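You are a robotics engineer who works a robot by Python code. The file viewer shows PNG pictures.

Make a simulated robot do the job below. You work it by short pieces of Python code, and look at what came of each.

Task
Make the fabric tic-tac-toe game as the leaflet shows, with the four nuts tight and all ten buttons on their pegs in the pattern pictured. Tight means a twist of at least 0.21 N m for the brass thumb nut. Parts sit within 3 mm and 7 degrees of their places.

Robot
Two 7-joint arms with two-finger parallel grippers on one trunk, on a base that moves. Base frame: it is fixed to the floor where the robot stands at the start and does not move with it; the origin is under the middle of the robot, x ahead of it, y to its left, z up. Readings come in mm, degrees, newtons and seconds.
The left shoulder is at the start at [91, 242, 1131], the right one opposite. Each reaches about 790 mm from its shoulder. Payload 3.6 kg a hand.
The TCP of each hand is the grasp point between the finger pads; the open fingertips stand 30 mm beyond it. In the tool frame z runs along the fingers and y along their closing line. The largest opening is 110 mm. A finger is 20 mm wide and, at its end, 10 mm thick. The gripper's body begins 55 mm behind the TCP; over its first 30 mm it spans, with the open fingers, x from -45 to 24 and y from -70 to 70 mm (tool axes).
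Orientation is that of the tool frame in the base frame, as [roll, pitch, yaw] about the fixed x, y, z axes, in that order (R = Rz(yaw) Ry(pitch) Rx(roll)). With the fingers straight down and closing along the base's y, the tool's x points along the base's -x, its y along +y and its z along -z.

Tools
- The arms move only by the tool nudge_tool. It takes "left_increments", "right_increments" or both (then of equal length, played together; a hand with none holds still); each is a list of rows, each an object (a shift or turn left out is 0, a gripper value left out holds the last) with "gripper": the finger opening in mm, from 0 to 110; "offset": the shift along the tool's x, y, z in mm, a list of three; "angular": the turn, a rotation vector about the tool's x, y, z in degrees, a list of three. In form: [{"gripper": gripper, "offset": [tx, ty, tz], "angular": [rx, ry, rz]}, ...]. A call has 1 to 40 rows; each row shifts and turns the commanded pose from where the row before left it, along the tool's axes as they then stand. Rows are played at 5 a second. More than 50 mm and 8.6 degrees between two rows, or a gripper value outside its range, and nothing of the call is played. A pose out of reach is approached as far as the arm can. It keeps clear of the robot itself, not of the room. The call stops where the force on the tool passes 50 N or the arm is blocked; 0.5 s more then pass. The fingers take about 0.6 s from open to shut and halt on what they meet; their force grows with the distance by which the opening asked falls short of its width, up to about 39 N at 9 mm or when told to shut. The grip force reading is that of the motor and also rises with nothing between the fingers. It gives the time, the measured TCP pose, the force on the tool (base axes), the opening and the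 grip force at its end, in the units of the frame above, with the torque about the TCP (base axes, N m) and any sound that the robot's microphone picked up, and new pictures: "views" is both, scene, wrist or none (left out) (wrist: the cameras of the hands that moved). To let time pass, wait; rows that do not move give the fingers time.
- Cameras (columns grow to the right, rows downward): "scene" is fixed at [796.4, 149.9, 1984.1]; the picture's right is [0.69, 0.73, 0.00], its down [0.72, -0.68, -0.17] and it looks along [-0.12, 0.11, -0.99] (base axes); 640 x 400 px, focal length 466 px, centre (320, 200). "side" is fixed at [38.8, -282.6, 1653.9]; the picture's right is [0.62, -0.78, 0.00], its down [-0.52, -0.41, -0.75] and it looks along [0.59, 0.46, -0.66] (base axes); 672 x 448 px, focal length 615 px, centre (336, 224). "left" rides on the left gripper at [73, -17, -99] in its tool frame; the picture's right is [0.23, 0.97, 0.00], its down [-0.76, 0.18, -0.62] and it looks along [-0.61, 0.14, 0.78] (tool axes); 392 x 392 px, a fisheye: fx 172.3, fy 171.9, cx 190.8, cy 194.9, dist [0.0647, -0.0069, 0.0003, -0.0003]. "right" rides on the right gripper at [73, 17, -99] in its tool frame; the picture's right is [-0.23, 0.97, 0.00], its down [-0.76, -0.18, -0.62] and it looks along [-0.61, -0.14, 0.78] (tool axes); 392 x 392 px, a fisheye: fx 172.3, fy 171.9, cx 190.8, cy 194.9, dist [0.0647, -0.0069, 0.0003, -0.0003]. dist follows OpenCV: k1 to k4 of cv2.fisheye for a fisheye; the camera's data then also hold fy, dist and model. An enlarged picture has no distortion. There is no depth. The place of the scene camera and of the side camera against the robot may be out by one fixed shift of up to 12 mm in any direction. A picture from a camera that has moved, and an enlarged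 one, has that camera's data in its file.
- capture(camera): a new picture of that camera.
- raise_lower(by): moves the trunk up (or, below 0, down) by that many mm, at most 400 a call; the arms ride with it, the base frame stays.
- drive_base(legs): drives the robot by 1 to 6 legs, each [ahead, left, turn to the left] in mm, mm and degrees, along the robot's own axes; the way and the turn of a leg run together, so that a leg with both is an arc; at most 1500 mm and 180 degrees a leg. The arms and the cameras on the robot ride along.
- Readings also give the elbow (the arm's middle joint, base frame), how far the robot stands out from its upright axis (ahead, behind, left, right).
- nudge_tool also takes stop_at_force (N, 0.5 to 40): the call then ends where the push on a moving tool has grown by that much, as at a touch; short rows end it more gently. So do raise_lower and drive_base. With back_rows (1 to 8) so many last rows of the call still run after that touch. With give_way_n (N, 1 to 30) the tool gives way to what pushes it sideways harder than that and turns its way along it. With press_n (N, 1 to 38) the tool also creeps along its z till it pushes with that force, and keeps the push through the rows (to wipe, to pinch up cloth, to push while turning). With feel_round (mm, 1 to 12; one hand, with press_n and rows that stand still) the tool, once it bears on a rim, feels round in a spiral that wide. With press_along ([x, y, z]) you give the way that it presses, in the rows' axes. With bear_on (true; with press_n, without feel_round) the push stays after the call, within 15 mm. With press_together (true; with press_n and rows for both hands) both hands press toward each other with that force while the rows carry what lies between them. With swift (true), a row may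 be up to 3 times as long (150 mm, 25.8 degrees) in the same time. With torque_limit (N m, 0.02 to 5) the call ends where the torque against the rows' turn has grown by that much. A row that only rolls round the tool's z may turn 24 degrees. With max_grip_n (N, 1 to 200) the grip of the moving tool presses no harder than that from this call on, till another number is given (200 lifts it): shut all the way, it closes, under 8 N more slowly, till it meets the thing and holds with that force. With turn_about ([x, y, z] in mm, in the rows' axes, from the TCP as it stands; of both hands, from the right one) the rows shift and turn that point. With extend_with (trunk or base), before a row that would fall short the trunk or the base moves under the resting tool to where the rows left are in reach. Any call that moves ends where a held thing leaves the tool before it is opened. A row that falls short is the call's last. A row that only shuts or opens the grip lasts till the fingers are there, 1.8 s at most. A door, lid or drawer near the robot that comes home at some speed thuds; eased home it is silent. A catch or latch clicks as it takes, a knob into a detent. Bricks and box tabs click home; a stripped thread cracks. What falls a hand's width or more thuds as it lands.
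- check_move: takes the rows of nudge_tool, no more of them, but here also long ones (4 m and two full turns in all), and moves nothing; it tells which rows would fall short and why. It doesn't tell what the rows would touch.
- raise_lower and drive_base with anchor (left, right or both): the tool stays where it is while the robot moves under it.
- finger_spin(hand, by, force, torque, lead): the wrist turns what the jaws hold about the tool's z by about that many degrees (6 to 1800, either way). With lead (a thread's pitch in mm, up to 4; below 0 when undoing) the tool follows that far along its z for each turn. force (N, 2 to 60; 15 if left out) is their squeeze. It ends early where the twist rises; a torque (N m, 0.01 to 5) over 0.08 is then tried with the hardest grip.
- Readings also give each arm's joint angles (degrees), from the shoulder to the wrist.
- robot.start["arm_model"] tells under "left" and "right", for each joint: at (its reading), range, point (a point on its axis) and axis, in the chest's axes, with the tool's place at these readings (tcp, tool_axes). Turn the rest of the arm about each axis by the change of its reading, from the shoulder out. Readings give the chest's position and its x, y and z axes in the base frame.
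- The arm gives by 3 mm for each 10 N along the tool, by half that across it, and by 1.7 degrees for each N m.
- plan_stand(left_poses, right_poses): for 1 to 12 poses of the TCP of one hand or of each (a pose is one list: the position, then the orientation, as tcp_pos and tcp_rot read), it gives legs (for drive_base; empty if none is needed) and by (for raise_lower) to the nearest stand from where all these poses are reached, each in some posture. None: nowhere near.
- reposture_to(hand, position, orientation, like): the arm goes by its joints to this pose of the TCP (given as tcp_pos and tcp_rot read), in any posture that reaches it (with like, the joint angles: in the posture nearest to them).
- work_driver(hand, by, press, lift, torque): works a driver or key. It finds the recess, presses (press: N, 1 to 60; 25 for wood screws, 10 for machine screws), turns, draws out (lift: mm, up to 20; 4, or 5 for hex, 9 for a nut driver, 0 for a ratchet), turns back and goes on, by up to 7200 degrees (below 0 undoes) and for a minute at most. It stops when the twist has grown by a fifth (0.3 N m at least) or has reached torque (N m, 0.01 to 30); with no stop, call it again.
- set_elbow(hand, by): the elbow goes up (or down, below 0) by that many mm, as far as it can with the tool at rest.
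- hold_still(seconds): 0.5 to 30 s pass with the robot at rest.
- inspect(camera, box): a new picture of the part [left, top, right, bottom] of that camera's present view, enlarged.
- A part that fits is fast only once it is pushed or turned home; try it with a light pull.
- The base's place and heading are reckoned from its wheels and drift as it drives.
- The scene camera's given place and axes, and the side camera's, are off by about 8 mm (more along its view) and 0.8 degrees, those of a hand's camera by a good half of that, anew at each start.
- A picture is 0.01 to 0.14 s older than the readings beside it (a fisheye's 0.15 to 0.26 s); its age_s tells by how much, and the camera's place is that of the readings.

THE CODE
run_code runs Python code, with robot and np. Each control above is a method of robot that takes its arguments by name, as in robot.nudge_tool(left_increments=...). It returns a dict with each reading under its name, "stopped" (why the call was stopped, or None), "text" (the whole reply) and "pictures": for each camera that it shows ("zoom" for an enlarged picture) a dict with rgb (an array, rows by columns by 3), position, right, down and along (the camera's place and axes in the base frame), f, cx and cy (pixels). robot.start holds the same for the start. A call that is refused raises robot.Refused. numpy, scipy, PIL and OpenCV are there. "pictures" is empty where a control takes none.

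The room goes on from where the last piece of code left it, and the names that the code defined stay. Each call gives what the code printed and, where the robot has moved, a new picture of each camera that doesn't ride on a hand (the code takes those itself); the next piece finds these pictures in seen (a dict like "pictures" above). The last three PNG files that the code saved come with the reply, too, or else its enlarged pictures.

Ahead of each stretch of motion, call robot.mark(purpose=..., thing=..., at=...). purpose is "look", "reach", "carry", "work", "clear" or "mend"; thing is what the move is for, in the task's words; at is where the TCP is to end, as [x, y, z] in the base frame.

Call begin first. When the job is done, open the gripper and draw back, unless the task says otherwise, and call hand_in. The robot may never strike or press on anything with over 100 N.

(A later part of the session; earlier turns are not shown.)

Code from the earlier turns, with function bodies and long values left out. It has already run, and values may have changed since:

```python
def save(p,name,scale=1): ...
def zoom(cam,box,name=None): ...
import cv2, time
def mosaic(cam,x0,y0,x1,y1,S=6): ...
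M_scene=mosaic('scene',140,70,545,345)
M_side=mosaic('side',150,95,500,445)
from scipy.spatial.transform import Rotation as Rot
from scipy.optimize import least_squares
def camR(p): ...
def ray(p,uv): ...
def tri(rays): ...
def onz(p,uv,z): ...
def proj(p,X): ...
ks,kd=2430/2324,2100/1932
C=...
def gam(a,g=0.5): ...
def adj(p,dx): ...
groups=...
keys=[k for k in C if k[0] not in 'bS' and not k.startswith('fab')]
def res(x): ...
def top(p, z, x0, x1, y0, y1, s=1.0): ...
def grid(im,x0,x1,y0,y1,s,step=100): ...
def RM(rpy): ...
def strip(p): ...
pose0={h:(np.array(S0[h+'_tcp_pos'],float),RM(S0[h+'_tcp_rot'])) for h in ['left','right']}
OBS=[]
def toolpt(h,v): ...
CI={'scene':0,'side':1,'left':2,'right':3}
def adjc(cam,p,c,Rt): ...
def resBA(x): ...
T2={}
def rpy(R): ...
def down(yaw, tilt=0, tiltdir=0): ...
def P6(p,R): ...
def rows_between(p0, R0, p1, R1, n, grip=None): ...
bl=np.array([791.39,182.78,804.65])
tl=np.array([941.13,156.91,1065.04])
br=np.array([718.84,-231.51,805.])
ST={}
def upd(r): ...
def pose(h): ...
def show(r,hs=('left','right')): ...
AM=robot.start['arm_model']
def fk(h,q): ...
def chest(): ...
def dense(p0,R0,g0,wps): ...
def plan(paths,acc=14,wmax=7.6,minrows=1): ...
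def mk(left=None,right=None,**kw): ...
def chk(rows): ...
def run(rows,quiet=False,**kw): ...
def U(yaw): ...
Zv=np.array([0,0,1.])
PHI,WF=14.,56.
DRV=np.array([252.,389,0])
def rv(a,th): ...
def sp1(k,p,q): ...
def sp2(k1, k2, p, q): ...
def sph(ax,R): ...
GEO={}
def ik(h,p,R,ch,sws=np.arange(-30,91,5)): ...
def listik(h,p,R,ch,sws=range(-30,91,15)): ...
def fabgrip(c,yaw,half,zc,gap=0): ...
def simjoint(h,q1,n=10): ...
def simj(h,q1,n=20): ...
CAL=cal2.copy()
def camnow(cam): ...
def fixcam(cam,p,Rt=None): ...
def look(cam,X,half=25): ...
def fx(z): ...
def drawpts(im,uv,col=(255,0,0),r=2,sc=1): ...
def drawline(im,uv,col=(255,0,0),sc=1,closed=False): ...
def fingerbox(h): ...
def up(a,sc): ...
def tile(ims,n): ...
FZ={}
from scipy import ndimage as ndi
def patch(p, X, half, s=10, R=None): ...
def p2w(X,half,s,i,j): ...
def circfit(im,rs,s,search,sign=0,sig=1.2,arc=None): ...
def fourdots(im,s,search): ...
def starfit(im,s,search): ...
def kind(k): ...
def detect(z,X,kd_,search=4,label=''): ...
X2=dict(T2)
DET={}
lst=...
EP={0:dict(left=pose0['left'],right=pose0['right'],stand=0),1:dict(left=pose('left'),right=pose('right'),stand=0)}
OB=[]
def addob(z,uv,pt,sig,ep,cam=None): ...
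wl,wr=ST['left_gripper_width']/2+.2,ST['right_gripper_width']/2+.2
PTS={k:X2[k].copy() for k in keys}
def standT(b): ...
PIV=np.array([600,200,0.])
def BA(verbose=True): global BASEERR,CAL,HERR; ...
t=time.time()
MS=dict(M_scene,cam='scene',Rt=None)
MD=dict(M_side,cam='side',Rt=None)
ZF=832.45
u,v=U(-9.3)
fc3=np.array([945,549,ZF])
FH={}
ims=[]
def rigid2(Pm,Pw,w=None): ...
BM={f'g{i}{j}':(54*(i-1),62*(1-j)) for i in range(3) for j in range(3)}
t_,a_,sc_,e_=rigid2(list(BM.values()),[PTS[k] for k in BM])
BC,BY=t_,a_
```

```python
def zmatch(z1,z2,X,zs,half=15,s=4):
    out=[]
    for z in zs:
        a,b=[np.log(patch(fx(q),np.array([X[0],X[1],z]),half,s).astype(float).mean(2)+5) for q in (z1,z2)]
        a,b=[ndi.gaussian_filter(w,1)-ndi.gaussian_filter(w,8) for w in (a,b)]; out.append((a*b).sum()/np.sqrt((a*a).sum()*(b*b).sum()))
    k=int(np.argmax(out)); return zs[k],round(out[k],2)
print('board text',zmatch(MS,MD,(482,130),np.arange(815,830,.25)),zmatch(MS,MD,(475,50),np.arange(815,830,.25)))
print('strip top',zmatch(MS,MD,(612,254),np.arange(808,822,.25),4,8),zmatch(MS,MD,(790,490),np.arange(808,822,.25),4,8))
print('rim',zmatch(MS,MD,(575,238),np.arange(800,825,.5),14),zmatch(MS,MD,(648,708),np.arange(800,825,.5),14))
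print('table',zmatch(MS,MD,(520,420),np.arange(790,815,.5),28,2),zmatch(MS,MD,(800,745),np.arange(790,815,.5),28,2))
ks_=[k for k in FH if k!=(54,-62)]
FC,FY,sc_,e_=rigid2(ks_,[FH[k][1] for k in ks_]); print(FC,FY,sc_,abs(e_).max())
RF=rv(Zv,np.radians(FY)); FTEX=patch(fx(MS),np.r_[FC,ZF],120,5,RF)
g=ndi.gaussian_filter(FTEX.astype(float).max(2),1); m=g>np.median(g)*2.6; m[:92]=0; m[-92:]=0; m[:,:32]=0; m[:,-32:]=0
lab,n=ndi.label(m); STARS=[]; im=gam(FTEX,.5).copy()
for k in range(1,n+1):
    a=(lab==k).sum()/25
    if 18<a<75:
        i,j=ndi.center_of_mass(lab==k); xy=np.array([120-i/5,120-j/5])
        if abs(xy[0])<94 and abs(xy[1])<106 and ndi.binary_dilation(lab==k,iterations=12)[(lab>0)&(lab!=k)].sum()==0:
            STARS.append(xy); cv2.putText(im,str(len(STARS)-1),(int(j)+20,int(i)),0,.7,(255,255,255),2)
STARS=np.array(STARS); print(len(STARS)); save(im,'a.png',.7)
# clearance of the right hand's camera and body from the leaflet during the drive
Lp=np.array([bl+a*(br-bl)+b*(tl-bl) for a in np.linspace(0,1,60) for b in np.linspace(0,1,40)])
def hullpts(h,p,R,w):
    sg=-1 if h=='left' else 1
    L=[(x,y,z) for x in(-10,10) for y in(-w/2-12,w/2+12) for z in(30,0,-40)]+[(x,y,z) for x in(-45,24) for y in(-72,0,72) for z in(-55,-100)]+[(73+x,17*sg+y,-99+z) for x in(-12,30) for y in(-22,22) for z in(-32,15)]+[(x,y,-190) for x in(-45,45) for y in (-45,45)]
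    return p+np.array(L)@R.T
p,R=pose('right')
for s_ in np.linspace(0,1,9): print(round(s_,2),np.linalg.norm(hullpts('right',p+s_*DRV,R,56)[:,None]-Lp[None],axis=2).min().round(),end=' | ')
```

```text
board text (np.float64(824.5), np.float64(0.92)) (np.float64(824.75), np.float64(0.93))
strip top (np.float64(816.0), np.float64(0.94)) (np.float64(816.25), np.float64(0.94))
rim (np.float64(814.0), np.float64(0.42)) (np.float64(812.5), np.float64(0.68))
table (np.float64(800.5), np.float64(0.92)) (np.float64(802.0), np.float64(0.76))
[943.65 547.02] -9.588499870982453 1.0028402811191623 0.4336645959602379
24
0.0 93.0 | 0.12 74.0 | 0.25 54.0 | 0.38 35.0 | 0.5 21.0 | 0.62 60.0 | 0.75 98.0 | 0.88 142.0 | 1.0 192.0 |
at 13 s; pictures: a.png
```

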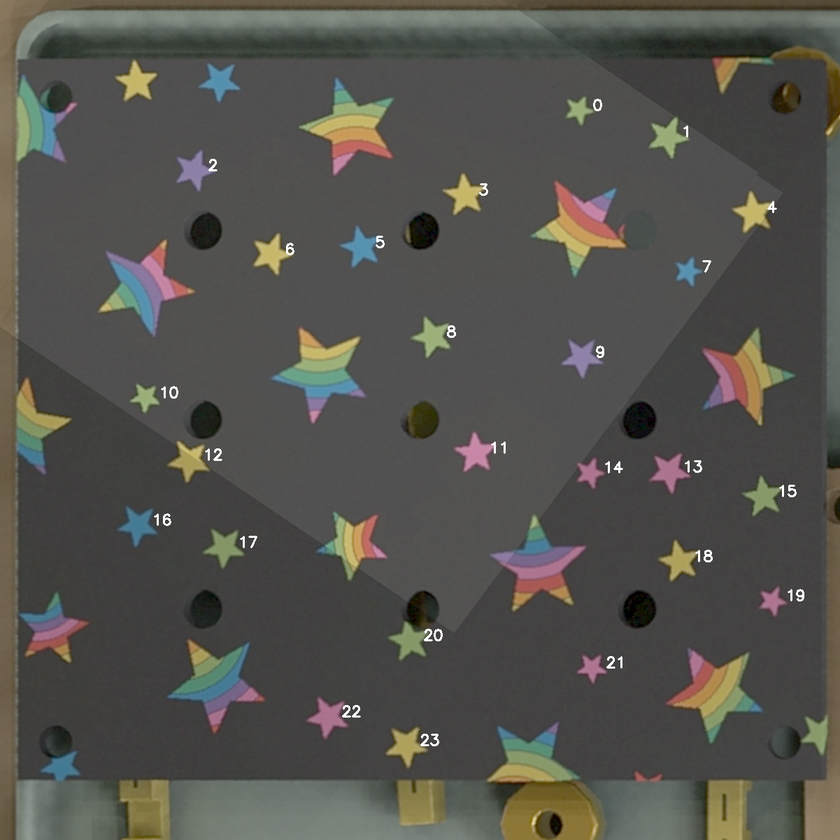

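```python
za=look('scene',(1130,757,880),70); zb=look('side',(1130,757,880),90)
ia,ib=gam(za['rgb'],.8).copy(),gam(zb['rgb'],.8).copy()
for z,im in((za,ia),(zb,ib)): drawline(im,proj(fx(z),np.array([(1131,757,803),(1131,757,950.)])))
save(tile([ia,ib],2),'a.png')
print(ST['stands out'])
TY=-9.43; tu,tv=U(TY); TO=np.array([383.5,-200.2,0])
def tab(p): p=np.array(p,float); return np.array([(p-TO)@tu,(p-TO)@tv,p[2]])
def chest_at(bx,by,hd,cx=137.9,cz=984.8,pitch=22.4):
    Rz=rv(Zv,np.radians(hd)); return np.array([bx,by,0])+Rz@np.array([cx,0,cz]),Rz@rv(np.array([0,1.,0]),np.radians(pitch))
FG=fabgrip(FC,FY,115,828.5,6)
for b in [(253,389,0.2),(250,375,2),(248,365,3),(245,355,4),(243,345,5)]:
    chx=chest_at(*b); s_=f'{b} corner u {tab(np.array([b[0],b[1],0])+rv(Zv,np.radians(b[2]))@[185,-170,0])[0]:.0f}'
    for h in AM:
        for dz in (0,50,75):
            so=[s for s in ik(h,FG[h][0]+[0,0,dz],FG[h][1],chx,[0]) if s[2]>0]
            s_+=f' | {h[0]}{dz}: '+(f'q4 {so[0][1][3]:.0f} ev {tab(so[0][4])[1]:.0f}' if so else 'none')
    print(s_)
```

```text
[772.0, 270.0, 416.0, 303.0]
(253, 389, 0.2) corner u -14 | l0: q4 51 ev 1001 | l50: q4 46 ev 990 | l75: q4 43 ev 981 | r0: q4 47 ev 448 | r50: q4 42 ev 459 | r75: q4 37 ev 467
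(250, 375, 2) corner u -11 | l0: q4 44 ev 979 | l50: q4 38 ev 965 | l75: q4 33 ev 953 | r0: q4 47 ev 445 | r50: q4 42 ev 456 | r75: q4 37 ev 464
(248, 365, 3) corner u -9 | l0: q4 39 ev 962 | l50: q4 32 ev 944 | l75: q4 25 ev 927 | r0: q4 46 ev 445 | r50: q4 40 ev 455 | r75: q4 36 ev 464
(245, 355, 4) corner u -8 | l0: q4 31 ev 938 | l50: q4 19 ev 908 | l75: none | r0: q4 44 ev 445 | r50: q4 39 ev 456 | r75: q4 34 ev 466
(243, 345, 5) corner u -6 | l0: q4 19 ev 905 | l50: none | l75: none | r0: q4 43 ev 445 | r50: q4 37 ev 456 | r75: q4 32 ev 466
at 13 s; pictures: a.png
```

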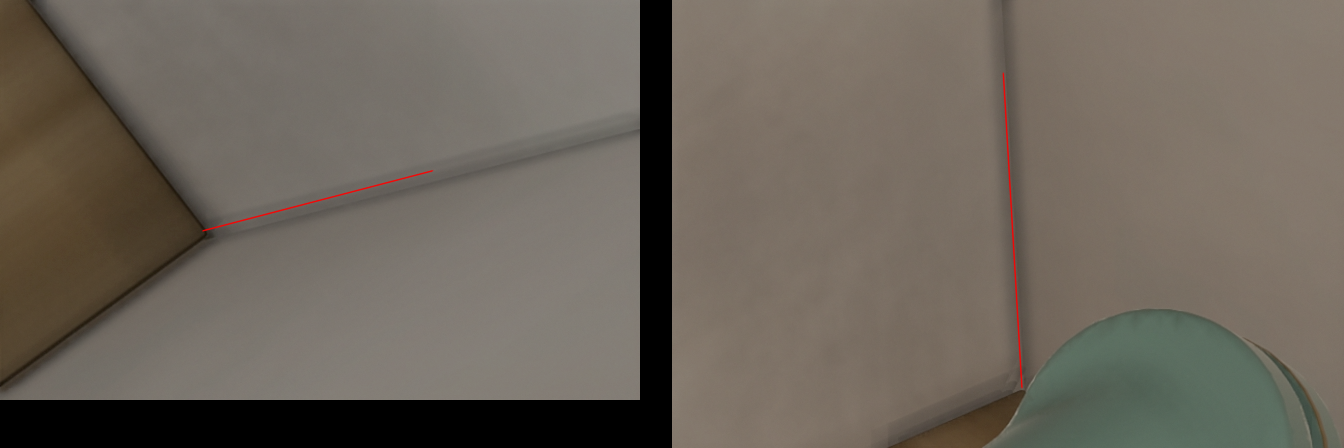

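```python
robot.mark(purpose='reach',thing='fabric',at=[947,656,935])
r=upd(robot.drive_base(legs=[[100,260,0.9],[154,110,0.9]])); show(r); print(r['robot x, y, heading'],r['chest position'])
ims=[robot.capture(camera=h)['pictures'][h]['rgb'] for h in AM]; save(np.hstack(ims),'a.png',2)
```

```text
t 22.6 stopped: stopped in leg 2: the robot was blocked (the scanner: something stands in the base's way); the commanded pose is now the measured one
left [927.4, 644.6, 934.5] [-165.9, -0.2, 172.3] F [0.0, 0.6, -0.6]  T [0.01, 0.0, -0.01] w 56.1 g 0.1 
   q [127.5, 27.0, -91.3, 43.3, 154.4, -126.7, 55.2] elbow [653.2, 734.9, 1051.3]
right [901.3, 444.6, 933.5] [-166.1, -0.1, -7.9] F [0.1, -0.6, 0.3]  T [0.0, -0.01, -0.02] w 57.2 g 0.1 
   q [126.4, -8.9, -84.3, 35.4, -113.3, 111.8, 19.7] elbow [688.7, 212.2, 1051.1]
  >> stops so far: 1 | stopped in leg 2: the robot was blocked (the scanner: something stands in the base's way); the commanded pose is now the measured one
[229.8, 361.7, 1.9] [367.6, 366.6, 983.4]
at 23 s; pictures: scene, side, a.png
```

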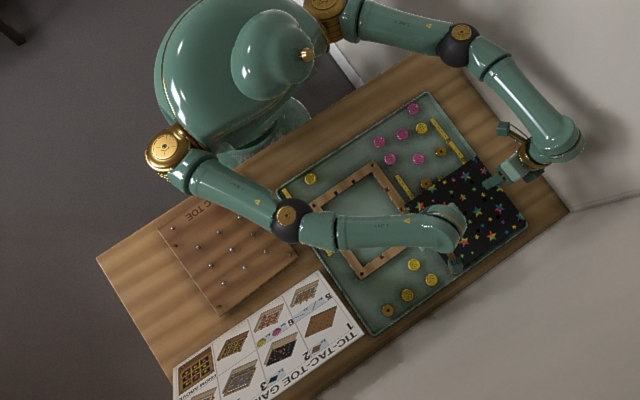

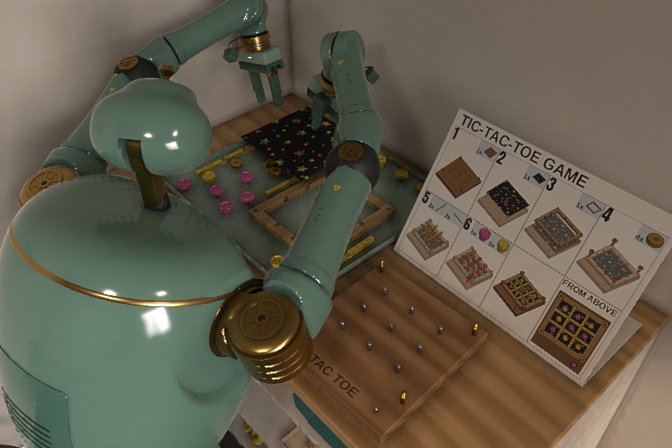

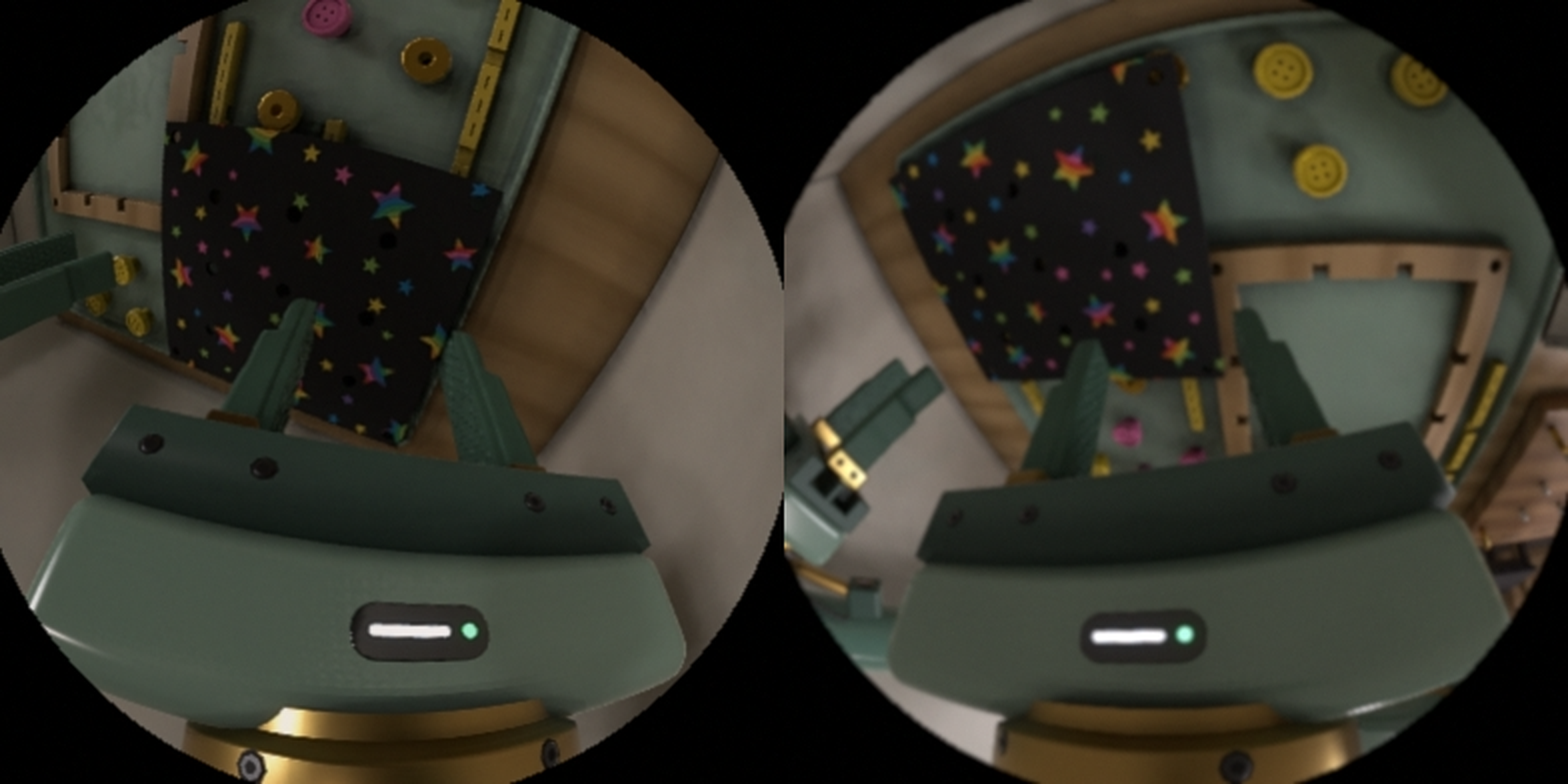

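```python
for i,s_ in enumerate(STARS): PTS[f'st_{i}']=np.r_[FC,ZF]+RF@np.r_[s_,0]
ims=[]
for i in [1,4,7,9,11,15,16,17,19,22,23,2,5,8]:
    k=f'st_{i}'
    for M in (MS,MD):
        d=detect(M,PTS[k],'star',1.5,k); addob(M,d['uv'],k,.15,0)
EP[2]=dict(left=pose('left'),right=pose('right'),stand=1); D2={}
for cam,l in {'left':['st_16','st_17','st_22','st_23','st_11','st_19','st_4','P5','N1','N2','Y4'],'right':['st_1','st_4','st_7','st_9','st_15','st_11','st_2','Y3','Y4','Y5','fh_fl','fh_fr']}.items():
    for k in l: D2[cam,k]=detect(look(cam,PTS[k],26),PTS[k],kind(k),9,k); print(cam,k,D2[cam,k]['W']-PTS[k])
save(tile([d['im'] for d in D2.values()],6),'a.png',.8)
```

```text
left st_16 [0.1  2.24 0.  ]
left st_17 [0.21 2.34 0.  ]
left st_22 [0.43 2.22 0.  ]
left st_23 [0.56 2.34 0.  ]
left st_11 [0.3  2.52 0.  ]
left st_19 [0.63 2.68 0.  ]
left st_4 [0.28 2.76 0.  ]
left P5 [1.03 2.17 0.  ]
left N1 [0.88 2.   0.  ]
left N2 [0.88 2.5  0.  ]
left Y4 [0.55 2.84 0.  ]
right st_1 [0.99 2.7  0.  ]
right st_4 [1.07 2.74 0.  ]
right st_7 [1.2  2.67 0.  ]
right st_9 [1.51 2.5  0.  ]
right st_15 [1.72 2.85 0.  ]
right st_11 [1.62 2.29 0.  ]
right st_2 [1.17 2.05 0.  ]
right Y3 [1.25 3.41 0.  ]
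right Y4 [0.84 3.2  0.  ]
right Y5 [0.84 3.7  0.  ]
right fh_fl [1.62 2.84 0.  ]
right fh_fr [1.22 3.81 0.  ]
at 23 s; pictures: a.png
```

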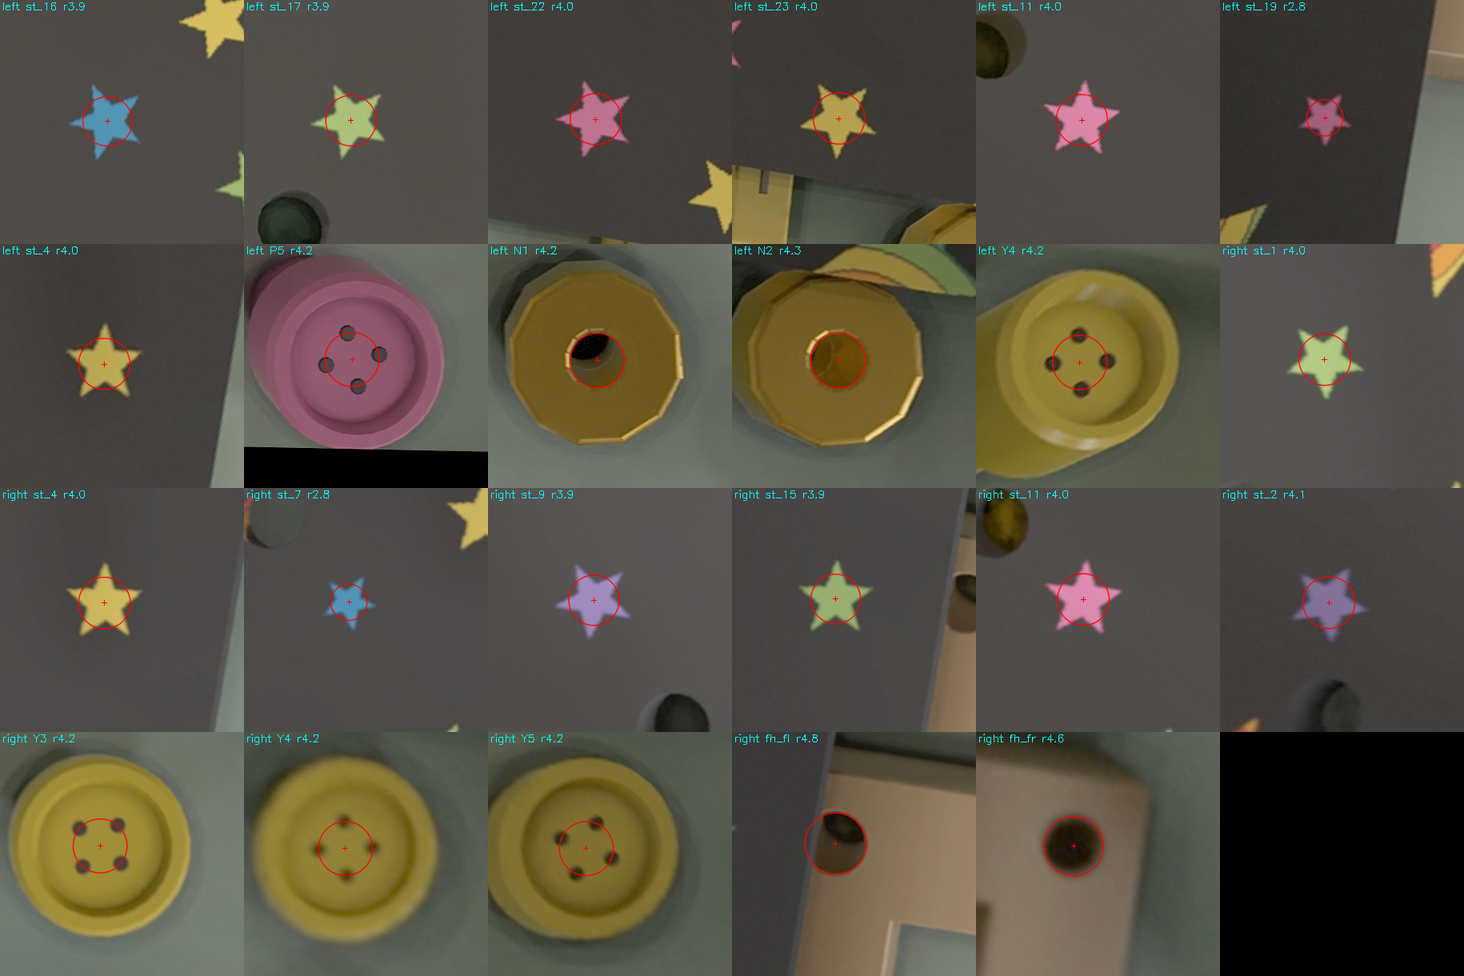

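```python
for (cam,k),d in D2.items(): addob(d['z'],d['uv'],k,.15 if kind(k) in('star','btn') else .3,2)
t=time.time(); BA(); print(time.time()-t)
ids=[1,4,7,9,11,15,16,17,19,22,23,2,5,8]
FC,FY,sc_,e_=rigid2(STARS[ids],[PTS[f'st_{i}'] for i in ids]); ZF=np.mean([PTS[f'st_{i}'][2] for i in ids]); print(FC,FY,sc_,ZF,abs(e_).max(),PTS['fh_fl'])
STAND=1
def w2r(p,R=None):
    Rb,tb=standT(BASEERR[STAND]); q=Rb.T@(np.array(p,float)-PIV-tb)+PIV
    return q if R is None else (q,Rb.T@R)
def r2w(p,R=None):
    Rb,tb=standT(BASEERR[STAND]); q=Rb@(np.array(p,float)-PIV)+PIV+tb
    return q if R is None else (q,Rb@R)
def fabgrip(c,yaw,half,zc,gap=0,fwd=0):
    u,v=U(yaw); out={}
    for h,sg in (('left',1),('right',-1)):
        R=rv(v,-np.radians(fwd))@down(yaw+(0 if h=='left' else 180),PHI,yaw-90*sg); e=np.array([c[0],c[1],zc])+sg*(half+gap)*v
        out[h]=(e-R@np.array([0,WF/2,24]),R)
    return out
ch=chest()
for fwd in (0,4,6,8,10):
    FG=fabgrip(FC,FY,115,ZF-4,5,fwd); s_=f'{fwd}'
    for h in AM:
        for dz in (0,40,75):
            p,R=w2r(*FG[h]); so=[s for s in ik(h,p+[0,0,dz],R,ch,[0]) if s[2]>0]
            s_+=f' | {h[0]}{dz}: '+(f'q4 {so[0][1][3]:.0f} ev {tab(so[0][4])[1]:.0f}' if so else 'none')
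    print(s_)
```

```text
rms 0.39
[[-2.19  6.65 -0.41  0.71 -0.68 -0.45]
 [-0.23  0.98 -3.94  0.3   0.14  0.39]
 [-2.93 -0.22  0.59  0.1   0.25 -0.05]
 [ 2.69 -1.28  0.94 -0.29 -0.2  -0.2 ]]
base [[-1.95 -2.78 -0.05]]
(0, 'left') [ 0.24  0.09  0.07 -0.04 -0.03  0.14]
(0, 'right') [ 0.14 -0.    0.08  0.01 -0.05 -0.01]
(1, 'left') [ 0.17  0.79 -1.05  0.02  0.03 -0.06]
(1, 'right') [-0.43 -0.78  0.28 -0.06 -0.01 -0.03]
(2, 'left') [ 0.27  0.32  0.23  0.02  0.01 -0.04]
(2, 'right') [-0.31 -0.34  0.28  0.    0.01  0.07]
  worst right 1 ('tool', 'right', array([10. , 28.8, 30. ])) 0.63 mm
  worst side 1 ('tool', 'right', array([-10. , -28.8,  30. ])) 1.13 mm
  worst right 0 s_fr 3.29 mm
  worst side 1 ('tool', 'right', array([-10. ,  28.8,  30. ])) 0.88 mm
  worst left 1 ('tool', 'left', array([-10.  ,  28.25,  30.  ])) 0.37 mm
  worst left 1 ('tool', 'right', array([-10. ,  28.8,  30. ])) 0.73 mm
5.663416624069214
[942.73 546.67] -9.576671413546771 0.9981232816232797 831.7765526595379 0.1982235731468336 [899.54 435.87 818.63]
0 | l0: q4 22 ev 917 | l40: none | l75: none | r0: q4 20 ev 494 | r40: none | r75: none
4 | l0: q4 38 ev 958 | l40: q4 33 ev 945 | l75: q4 24 ev 922 | r0: q4 35 ev 463 | r40: q4 30 ev 475 | r75: q4 16 ev 502
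6 | l0: q4 44 ev 970 | l40: q4 39 ev 960 | l75: q4 33 ev 944 | r0: q4 40 ev 454 | r40: q4 35 ev 463 | r75: q4 28 ev 479
8 | l0: q4 48 ev 981 | l40: q4 44 ev 972 | l75: q4 39 ev 959 | r0: q4 44 ev 446 | r40: q4 40 ev 454 | r75: q4 34 ev 466
10 | l0: q4 52 ev 991 | l40: q4 49 ev 983 | l75: q4 44 ev 972 | r0: q4 48 ev 440 | r40: q4 44 ev 447 | r75: q4 39 ev 457
at 23 s; pictures: none, as the robot has not moved
```

```python
def chest_tb(ub,vb,rel,b):
    pitch=11.45-b*10.95/150; p=TO+ub*tu+vb*tv
    return chest_at(p[0],p[1],TY+rel,363*np.sin(np.radians(pitch)),1134.3+b,pitch)
PTS['N3']=onz(fx(MS),np.array((1423,1379))*ks,819.2); PTS['N4']=np.array([1022,426,819.2]); print(PTS['N3'])
TG={k:(PTS[k][:2],845,TY) for k in ['N1','N3','N4','P1','P3','Y2','Y4']}
TG.update({k:(PTS[k][:2],885,BY-20) for k in ['s_nl','s_nr','s_fl','s_fr','gx','g00','g22']}); TG['S4']=((915,560),840,TY); TG['S2']=((815,655),840,TY)
FP=fabgrip(BC,BY,115,840,0,6)
def best(h,p,R,chx,sws=(-20,0,20,40),br=None):
    br=br or (-1 if h=='left' else 1)
    so=[s for s in ik(h,p,R,chx,sws) if s[1][5]*br>0 and s[1][1]<95]
    if not so: return None
    def mg(s):
        q=s[1]; g=GEO[h]['rng']; m=np.minimum(q-g[:,0],g[:,1]-q); m[3]=min(m[3],q[3]-16); return m.min(),int(m.argmin())+1
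    s=max(so,key=lambda s:mg(s)[0]); return mg(s)+(s,)
out=[]
for b in (0,-50,-100):
  for rel in (-15,-25,-35):
    for vb in (400,450,500):
        chx=chest_tb(-255,vb,rel,b); ms={}
        for k,(xy,z,yw) in TG.items():
            r_=best('left',np.r_[xy,z],down(yw),chx); ms[k]=(-99,0) if r_ is None else (round(r_[0]),r_[1])
        for h in AM:
            r_=best(h,*FP[h],chx); ms['fab'+h]=(-99,0) if r_ is None else (round(r_[0]),r_[1])
        print(b,rel,vb,[(k,v) for k,v in sorted(ms.items(),key=lambda a:a[1][0])[:5]])
```

```text
[977.8  238.53 819.2 ]
0 -15 400 [('N3', (-99, 0)), ('N4', (-99, 0)), ('Y4', (-99, 0)), ('Y2', (5, 4)), ('s_nl', (10, 4))]
0 -15 450 [('N3', (-99, 0)), ('N4', (-99, 0)), ('Y4', (-99, 0)), ('s_fr', (-2, 2)), ('s_nr', (6, 2))]
0 -15 500 [('N3', (-99, 0)), ('N4', (-99, 0)), ('Y4', (-99, 0)), ('s_fr', (-99, 0)), ('s_nr', (-5, 2))]
0 -25 400 [('N4', (-99, 0)), ('Y2', (-2, 4)), ('s_nl', (1, 4)), ('fableft', (7, 4)), ('Y4', (9, 4))]
0 -25 450 [('N4', (-99, 0)), ('Y2', (0, 4)), ('N3', (4, 4)), ('P3', (8, 4)), ('s_nl', (9, 4))]
0 -25 500 [('N3', (-99, 0)), ('N4', (-99, 0)), ('P3', (4, 4)), ('Y2', (4, 4)), ('s_fr', (8, 2))]
0 -35 400 [('N4', (-99, 0)), ('Y2', (-99, 0)), ('s_nl', (-99, 0)), ('fableft', (-2, 4)), ('g00', (3, 4))]
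0 -35 450 [('Y2', (-99, 0)), ('s_nl', (0, 4)), ('fableft', (4, 4)), ('P3', (7, 4)), ('g00', (11, 4))]
0 -35 500 [('Y2', (-4, 4)), ('P3', (1, 4)), ('s_nl', (9, 4)), ('fableft', (11, 4)), ('P1', (15, 4))]
-50 -15 400 [('N3', (-99, 0)), ('N4', (-99, 0)), ('Y2', (-2, 4)), ('Y4', (0, 4)), ('s_nl', (5, 4))]
-50 -15 450 [('N3', (-99, 0)), ('N4', (-99, 0)), ('Y2', (1, 4)), ('P3', (5, 4)), ('Y4', (7, 4))]
-50 -15 500 [('N3', (-99, 0)), ('N4', (-99, 0)), ('s_fr', (-99, 0)), ('s_nr', (-4, 2)), ('gx', (-2, 2))]
-50 -25 400 [('Y2', (-99, 0)), ('s_nl', (-5, 4)), ('fableft', (0, 4)), ('g00', (7, 4)), ('N4', (9, 4))]
-50 -25 450 [('Y2', (-99, 0)), ('P3', (2, 4)), ('s_nl', (4, 4)), ('fableft', (7, 4)), ('g00', (16, 4))]
-50 -25 500 [('Y2', (-4, 4)), ('P3', (-3, 4)), ('P1', (9, 4)), ('gx', (11, 2)), ('s_nr', (12, 2))]
-50 -35 400 [('Y2', (-99, 0)), ('s_nl', (-99, 0)), ('fableft', (-99, 0)), ('g00', (-3, 4)), ('P3', (11, 4))]
-50 -35 450 [('Y2', (-99, 0)), ('s_nl', (-6, 4)), ('fableft', (-3, 4)), ('P3', (3, 4)), ('g00', (6, 4))]
-50 -35 500 [('Y2', (-99, 0)), ('P3', (-4, 4)), ('s_nl', (4, 4)), ('fableft', (5, 4)), ('P1', (13, 4))]
-100 -15 400 [('Y2', (-99, 0)), ('N4', (0, 4)), ('s_nl', (2, 4)), ('fableft', (5, 4)), ('P3', (6, 4))]
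-100 -15 450 [('Y2', (-5, 4)), ('P3', (1, 4)), ('s_nr', (6, 2)), ('gx', (6, 2)), ('s_fr', (10, 2))]
-100 -15 500 [('s_fr', (-99, 0)), ('P3', (-3, 4)), ('s_nr', (-3, 2)), ('gx', (-3, 2)), ('Y2', (1, 4))]
-100 -25 400 [('Y2', (-99, 0)), ('s_nl', (-99, 0)), ('fableft', (-4, 4)), ('g00', (4, 4)), ('P3', (6, 4))]
-100 -25 450 [('Y2', (-99, 0)), ('P3', (-1, 4)), ('s_nl', (1, 4)), ('fableft', (2, 4)), ('g00', (13, 4))]
-100 -25 500 [('P3', (-99, 0)), ('Y2', (-99, 0)), ('P1', (7, 4)), ('fableft', (10, 4)), ('s_nl', (11, 4))]
-100 -35 400 [('Y2', (-99, 0)), ('s_nl', (-99, 0)), ('fableft', (-99, 0)), ('g00', (-6, 4)), ('P3', (10, 4))]
-100 -35 450 [('Y2', (-99, 0)), ('s_nl', (-99, 0)), ('fableft', (-99, 0)), ('P3', (2, 4)), ('g00', (2, 4))]
-100 -35 500 [('Y2', (-99, 0)), ('P3', (-6, 4)), ('fableft', (0, 4)), ('s_nl', (1, 4)), ('P1', (12, 4))]
at 23 s; pictures: none, as the robot has not moved
```

```python
fu,fv=U(FY); GCEN=FC+2*fu[:2]
FG=fabgrip(GCEN,FY,115,ZF-4,5,6)
tg={h:w2r(FG[h][0]+[0,0,16],FG[h][1]) for h in AM}
rows=mk(**{h:[dict(p=tg[h][0],R=tg[h][1],v=25)] for h in AM})
robot.mark(purpose='reach',thing='fabric',at=[float(a) for a in w2r(FG['left'][0])])
if chk(rows):
    r=run(rows)
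    for h in AM: print(h,'err',pose(h)[0]-tg[h][0],np.degrees(Rot.from_matrix(pose(h)[1]@tg[h][1].T).as_rotvec()))
def fx(z):
    q=adjc(z['cam'],z,CAL,z['Rt'])
    if z['Rt'] is not None:
        Rb,tb=standT(BASEERR[z.get('stand',STAND)]); q['position']=Rb@(q['position']-PIV)+PIV+tb
        for a in('right','down','along'): q[a]=Rb@q[a]
    return q
_look=look
def look(cam,X,half=25):
    z=_look(cam,w2r(X) if cam in AM else X,half); z['stand']=STAND; return z
def handfix(h,ks_,search=5,pts=None,showim=None):
    """true hand pose (world) from known points seen by its camera"""
    pts=pts or PTS; ds=[detect(look(h,pts[k],20),pts[k],kind(k),search,k) for k in ks_]; p,R=r2w(*pose(h))
    rays=[ray(fx(d['z']),d['uv']) for d in ds]
    def f(x):
        Rr=rv(np.eye(3)[0],0)@Rot.from_rotvec(np.radians(x[3:])).as_matrix()
        e=[np.cross(pts[k]-(p+x[:3]+Rr@(o-p)),Rr@dd)/.15 for k,(o,dd) in zip(ks_,rays)]
        return np.r_[np.concatenate(e),x[:3]/3,x[3:]/.25]
    s=least_squares(f,np.zeros(6),loss='soft_l1',f_scale=2)
    if showim: save(tile([d['im'] for d in ds],6),showim,.8)
    print(h,'true-read',s.x,'res',np.round(np.linalg.norm(s.fun[:-6].reshape(-1,3),axis=1)*.15,2))
    return p+s.x[:3],Rot.from_rotvec(np.radians(s.x[3:])).as_matrix()@R
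HT={'left':handfix('left',['st_16','st_17','st_22','st_23','st_11','st_19']),'right':handfix('right',['st_1','st_4','st_7','st_9','st_15','st_11','Y3'])}
for h in AM: print(h,'to go',FG[h][0]-HT[h][0])
ims=[]
for h in AM:
    z=look(h,FG[h][0]+FG[h][1]@[0,15,24],55); ims.append(up(gam(z['rgb'],.55),1.8))
save(tile(ims,2),'a.png')
```

```text
5 rows: every row is in reach
t 24.7 stopped: None
left [959.0, 647.8, 872.4] [-166.1, 6.0, 170.7] F [0.3, 0.1, -0.9]  T [0.02, 0.0, 0.04] w 56.1 g 0.2 
   q [119.8, 26.8, -87.3, 42.1, 139.8, -111.9, 41.1] elbow [661.7, 734.8, 1016.0]
right [926.1, 452.0, 876.4] [-166.0, -5.5, -9.2] F [-1.0, -0.4, -0.4]  T [-0.03, 0.02, -0.01] w 57.2 g 0.0 
   q [120.1, -8.9, -84.9, 38.1, -116.8, 100.3, 27.1] elbow [692.7, 211.4, 1015.6]
  >> left joints allow a turn about the tool's z of: [220.0, -140.0] | right joints allow a turn about the tool's z of: [150.0, -200.0] | stops so far: 1
left err [-0.56  0.58 -1.27] [ 0.1  -0.02  0.24]
right err [-0.81 -0.66  2.73] [0.08 0.49 0.33]
left true-read [ 0.43  0.96 -0.44  0.03  0.03 -0.13] res [0.04 0.07 0.04 0.01 0.   0.02]
right true-read [-0.1   1.14  1.17 -0.    0.01 -0.1 ] res [0.   0.02 0.05 0.07 0.04 0.04 0.02]
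left to go [  0.13  -1.54 -14.29]
right to go [  0.91  -0.48 -19.9 ]
at 25 s; pictures: scene, side, a.png
```

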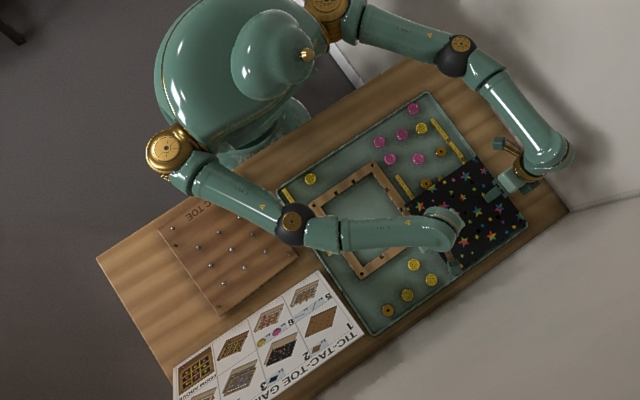

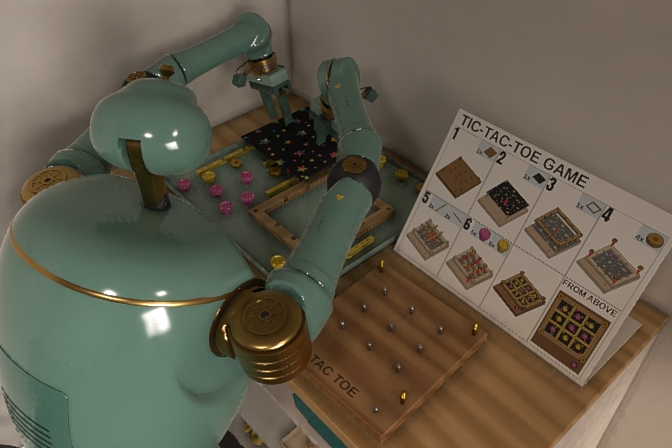

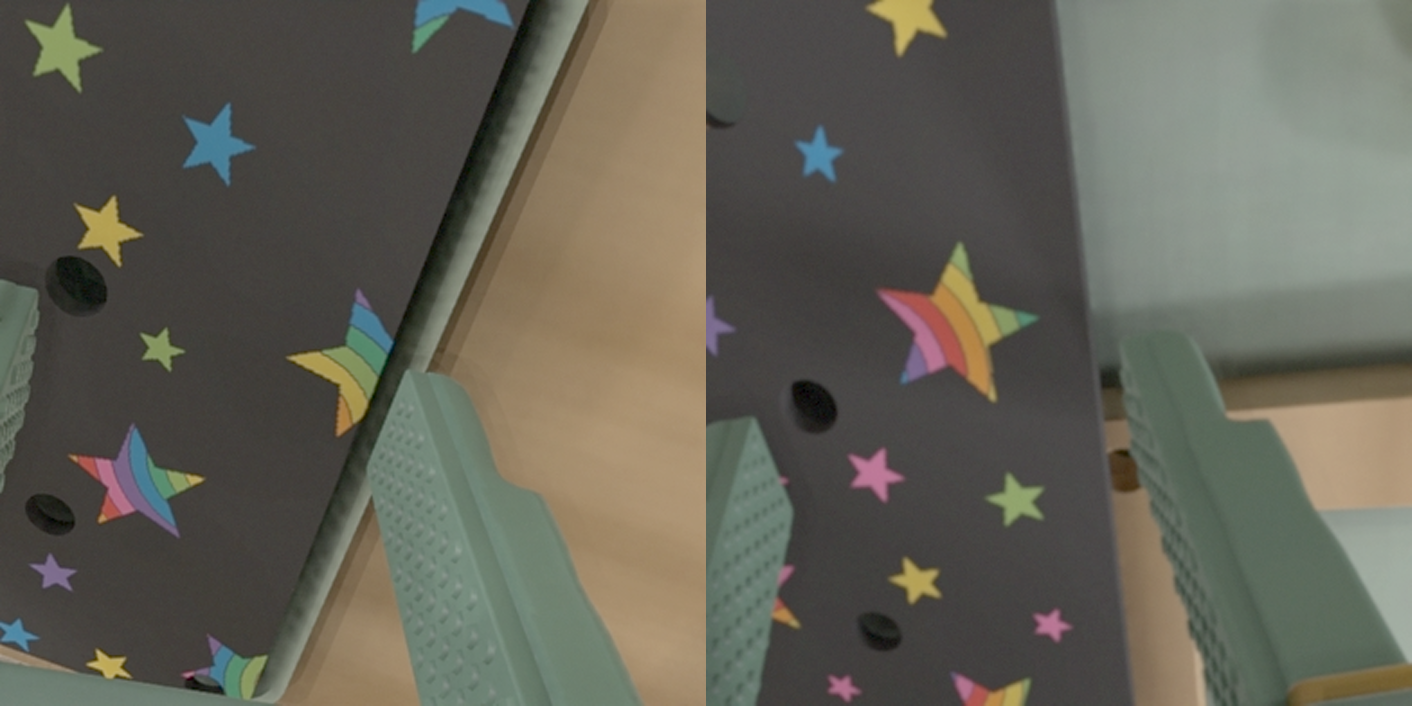

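```python
def step(h,d,n=1,g=None,rot=None):
    # shift d (reported base axes) and turn rot (deg, base axes) in n equal rows
    p,R=pose(h); R1=R if rot is None else Rot.from_rotvec(np.radians(rot)).as_matrix()@R
    return rows_between(p,R,p+np.array(d,float),R1,n,g)
rows={'left':step('left',[0,-1.5,-14.3],3),'right':step('right',[0.7,0,-18.7],3)}
r=run(rows,stop_at_force=4)
HT={'left':handfix('left',['st_16','st_17','st_22','st_23','st_11','st_19']),'right':handfix('right',['st_1','st_4','st_7','st_9','st_15','st_11','Y3'])}
for h in AM: print(h,'to go',FG[h][0]-HT[h][0],np.degrees(Rot.from_matrix(FG[h][1]@HT[h][1].T).as_rotvec()))
ims=[]
for h in AM:
    z=look(h,FG[h][0]+FG[h][1]@[0,10,24],50); ims.append(up(gam(z['rgb'],.55),1.6))
z=look('side',FG['left'][0]+FG['left'][1]@[0,10,24],50); ims.append(gam(z['rgb'],.55))
save(tile(ims,3),'a.png')
```

```text
t 25.9 stopped: None
left [959.0, 644.8, 860.1] [-166.1, 6.0, 170.7] F [0.9, 0.3, 0.3]  T [-0.02, -0.01, -0.01] w 56.1 g 0.0 
   q [118.4, 27.2, -87.1, 43.2, 138.4, -110.0, 40.5] elbow [662.5, 736.2, 1003.0]
right [926.9, 451.4, 857.1] [-166.0, -5.5, -9.2] F [0.1, 0.5, -0.2]  T [-0.03, 0.01, 0.02] w 57.2 g 0.1 
   q [118.1, -8.6, -85.2, 38.7, -117.2, 98.3, 28.0] elbow [696.1, 212.0, 1007.0]
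  >> left joints allow a turn about the tool's z of: [220.0, -140.0] | right joints allow a turn about the tool's z of: [150.0, -200.0] | stops so far: 1
left true-read [ 0.92  1.21  1.11  0.07  0.09 -0.01] res [0.02 0.06 0.06 0.02 0.02 0.02]
right true-read [-0.07  0.13  0.02  0.01  0.08  0.03] res [0.06 0.07 0.02 0.05 0.06 0.02 0.02]
left to go [-0.36  1.21 -3.54] [-0.17 -0.07 -0.23]
right to go [0.08 1.13 0.55] [-0.09 -0.57 -0.36]
at 26 s; pictures: scene, side
```

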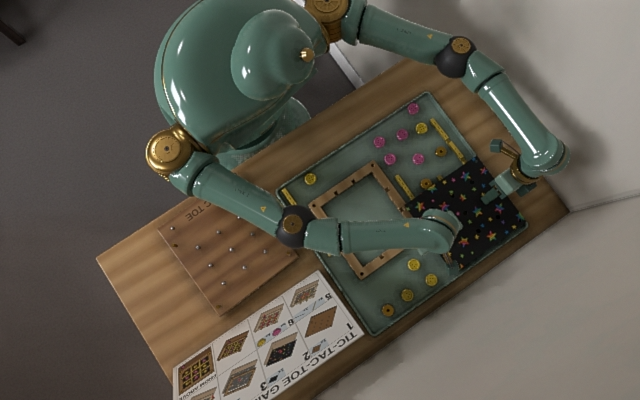

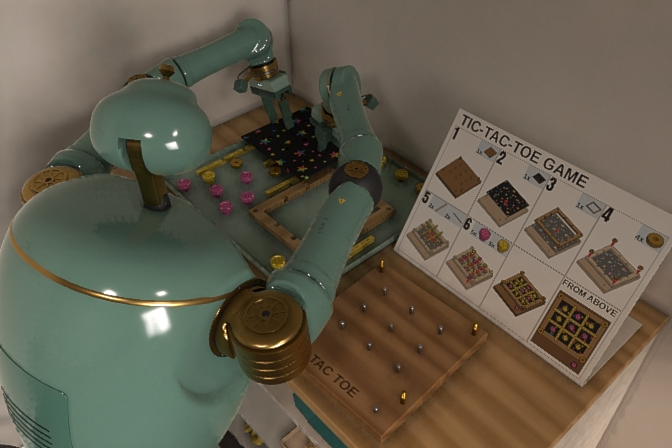

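```python
r=run({'left':step('left',[0,0,-3.2],1),'right':step('right',[0.2,1.5,0],1)},quiet=True)
HT={'left':handfix('left',['st_16','st_17','st_22','st_23','st_11','st_19']),'right':handfix('right',['st_1','st_4','st_7','st_9','st_15','st_11','Y3'])}
for h in AM: print(h,pose(h)[0],'to go',FG[h][0]-HT[h][0])
if abs((FG['left'][0]-HT['left'][0])[2])<1.6 and abs((FG['right'][0]-HT['right'][0])[2])<1.6:
    z0=[{} for _ in range(8)]
    def midpt():
        (pl,_),(pr,Rr)=pose('left'),pose('right'); return [float(a) for a in Rr.T@((pl-pr)/2)]
    r=run({'left':z0,'right':z0},press_n=8,press_together=True,turn_about=midpt())
    ims=[]
    for h in AM:
        z=look(h,FG[h][0]+FG[h][1]@[0,10,24],50); ims.append(up(gam(z['rgb'],.55),1.6))
    z=look('side',FG['left'][0]+FG['left'][1]@[0,10,24],50); ims.append(gam(z['rgb'],.55))
    save(tile(ims,3),'b.png')
```

```text
left true-read [-0.36  0.02  1.68  0.08  0.11 -0.03] res [0.02 0.08 0.08 0.01 0.04 0.01]
right true-read [-0.73 -2.44  0.54  0.04  0.05 -0.02] res [0.04 0.07 0.08 0.04 0.06 0.02 0.01]
left [959.5 646.5 856. ] to go [ 0.42  0.7  -0.01]
right [928.  453.8 857.4] to go [-0.36  1.31 -0.27]
t 28.2 stopped: None
left [958.6, 640.4, 856.4] [-166.6, 5.9, 170.6] F [1.6, 8.6, 0.1] [1.06, 5.37, 0.13] T [0.23, -0.05, 0.08] w 57.1 g 3.6 
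   q [118.1, 27.3, -87.2, 44.5, 137.4, -109.2, 41.3] elbow [663.0, 734.7, 1003.4]
right [929.0, 459.0, 857.7] [-166.6, -5.6, -9.5] F [-1.8, -7.5, 0.3] [-0.71, -5.6, 0.16] T [-0.24, 0.04, -0.09] w 58.2 g 3.8 
   q [118.5, -11.7, -85.6, 33.6, -117.0, 98.7, 26.0] elbow [688.3, 225.2, 1006.8]
  >> left joints allow a turn about the tool's z of: [220.0, -140.0] | right joints allow a turn about the tool's z of: [150.0, -200.0] | stops so far: 1
at 28 s; pictures: scene, side
```

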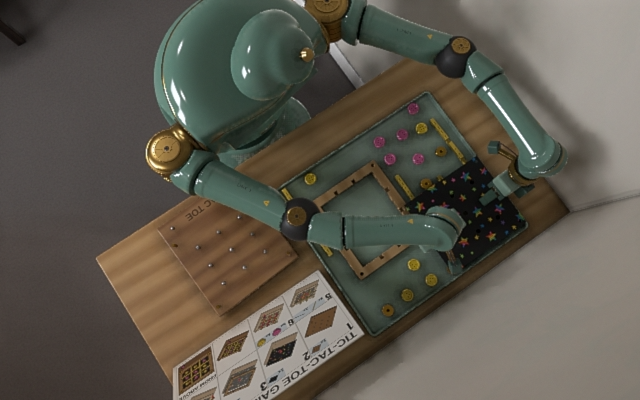

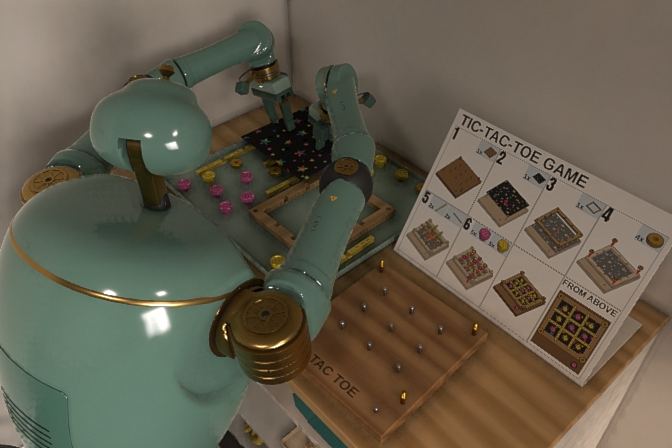

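```python
_n=[0]
def shw(a,scale=1):
    _n[0]+=1; save(a,f'v{_n[0]:03d}.png',scale)
def carry2(ds,rots=None):
    """rows for both hands from world steps of the middle point (and turns about z, deg)"""
    out={}
    for h in AM:
        R=HR[h].copy(); rows=[]
        for i,d in enumerate(ds):
            w=np.array(rots[i],float) if rots is not None else np.zeros(3)
            rows.append({'offset':[round(float(a),3) for a in R.T@np.array(d,float)],'angular':[round(float(a),4) for a in R.T@w]}); R=Rot.from_rotvec(np.radians(w)).as_matrix()@R
        out[h]=rows
    return out
HR={h:w2r(*FG[h])[1] for h in AM}
robot.mark(purpose='carry',thing='fabric',at=[959,640,901])
rows=carry2([[0,0,d] for d in (2,4,7,9,9,8,4,2)]+[[0,0,0]]*2)
if chk(rows): r=run(rows,press_n=8,press_together=True,turn_about=midpt())
ims=[]
for h in AM:
    p,R=r2w(*pose(h)); z=look(h,p+R@[0,10,24],50); ims.append(up(gam(z['rgb'],.55),1.6))
z=look('side',np.r_[FC,860],130); ims.append(gam(z['rgb'],.55))
shw(tile(ims,3))
```

```text
10 rows: every row is in reach
t 30.4 stopped: None
left [957.7, 640.8, 902.1] [-166.5, 6.0, 170.7] F [1.0, 8.3, -0.8] [1.19, 8.17, -0.5] T [0.21, -0.02, 0.09] w 57.1 g 4.2 
   q [122.3, 25.1, -86.3, 40.0, 141.5, -116.2, 44.1] elbow [667.2, 724.0, 1027.3]
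right [928.4, 458.3, 902.1] [-166.6, -5.6, -9.6] F [-1.1, -7.9, -0.8] [-0.95, -7.78, -0.1] T [-0.25, 0.04, -0.06] w 58.2 g 4.5 
   q [123.6, -14.9, -85.8, 26.1, -115.4, 103.8, 20.2] elbow [675.7, 243.7, 1035.1]
  >> left joints allow a turn about the tool's z of: [230.0, -140.0] | right joints allow a turn about the tool's z of: [150.0, -190.0] | stops so far: 1
at 30 s; pictures: scene, side
```

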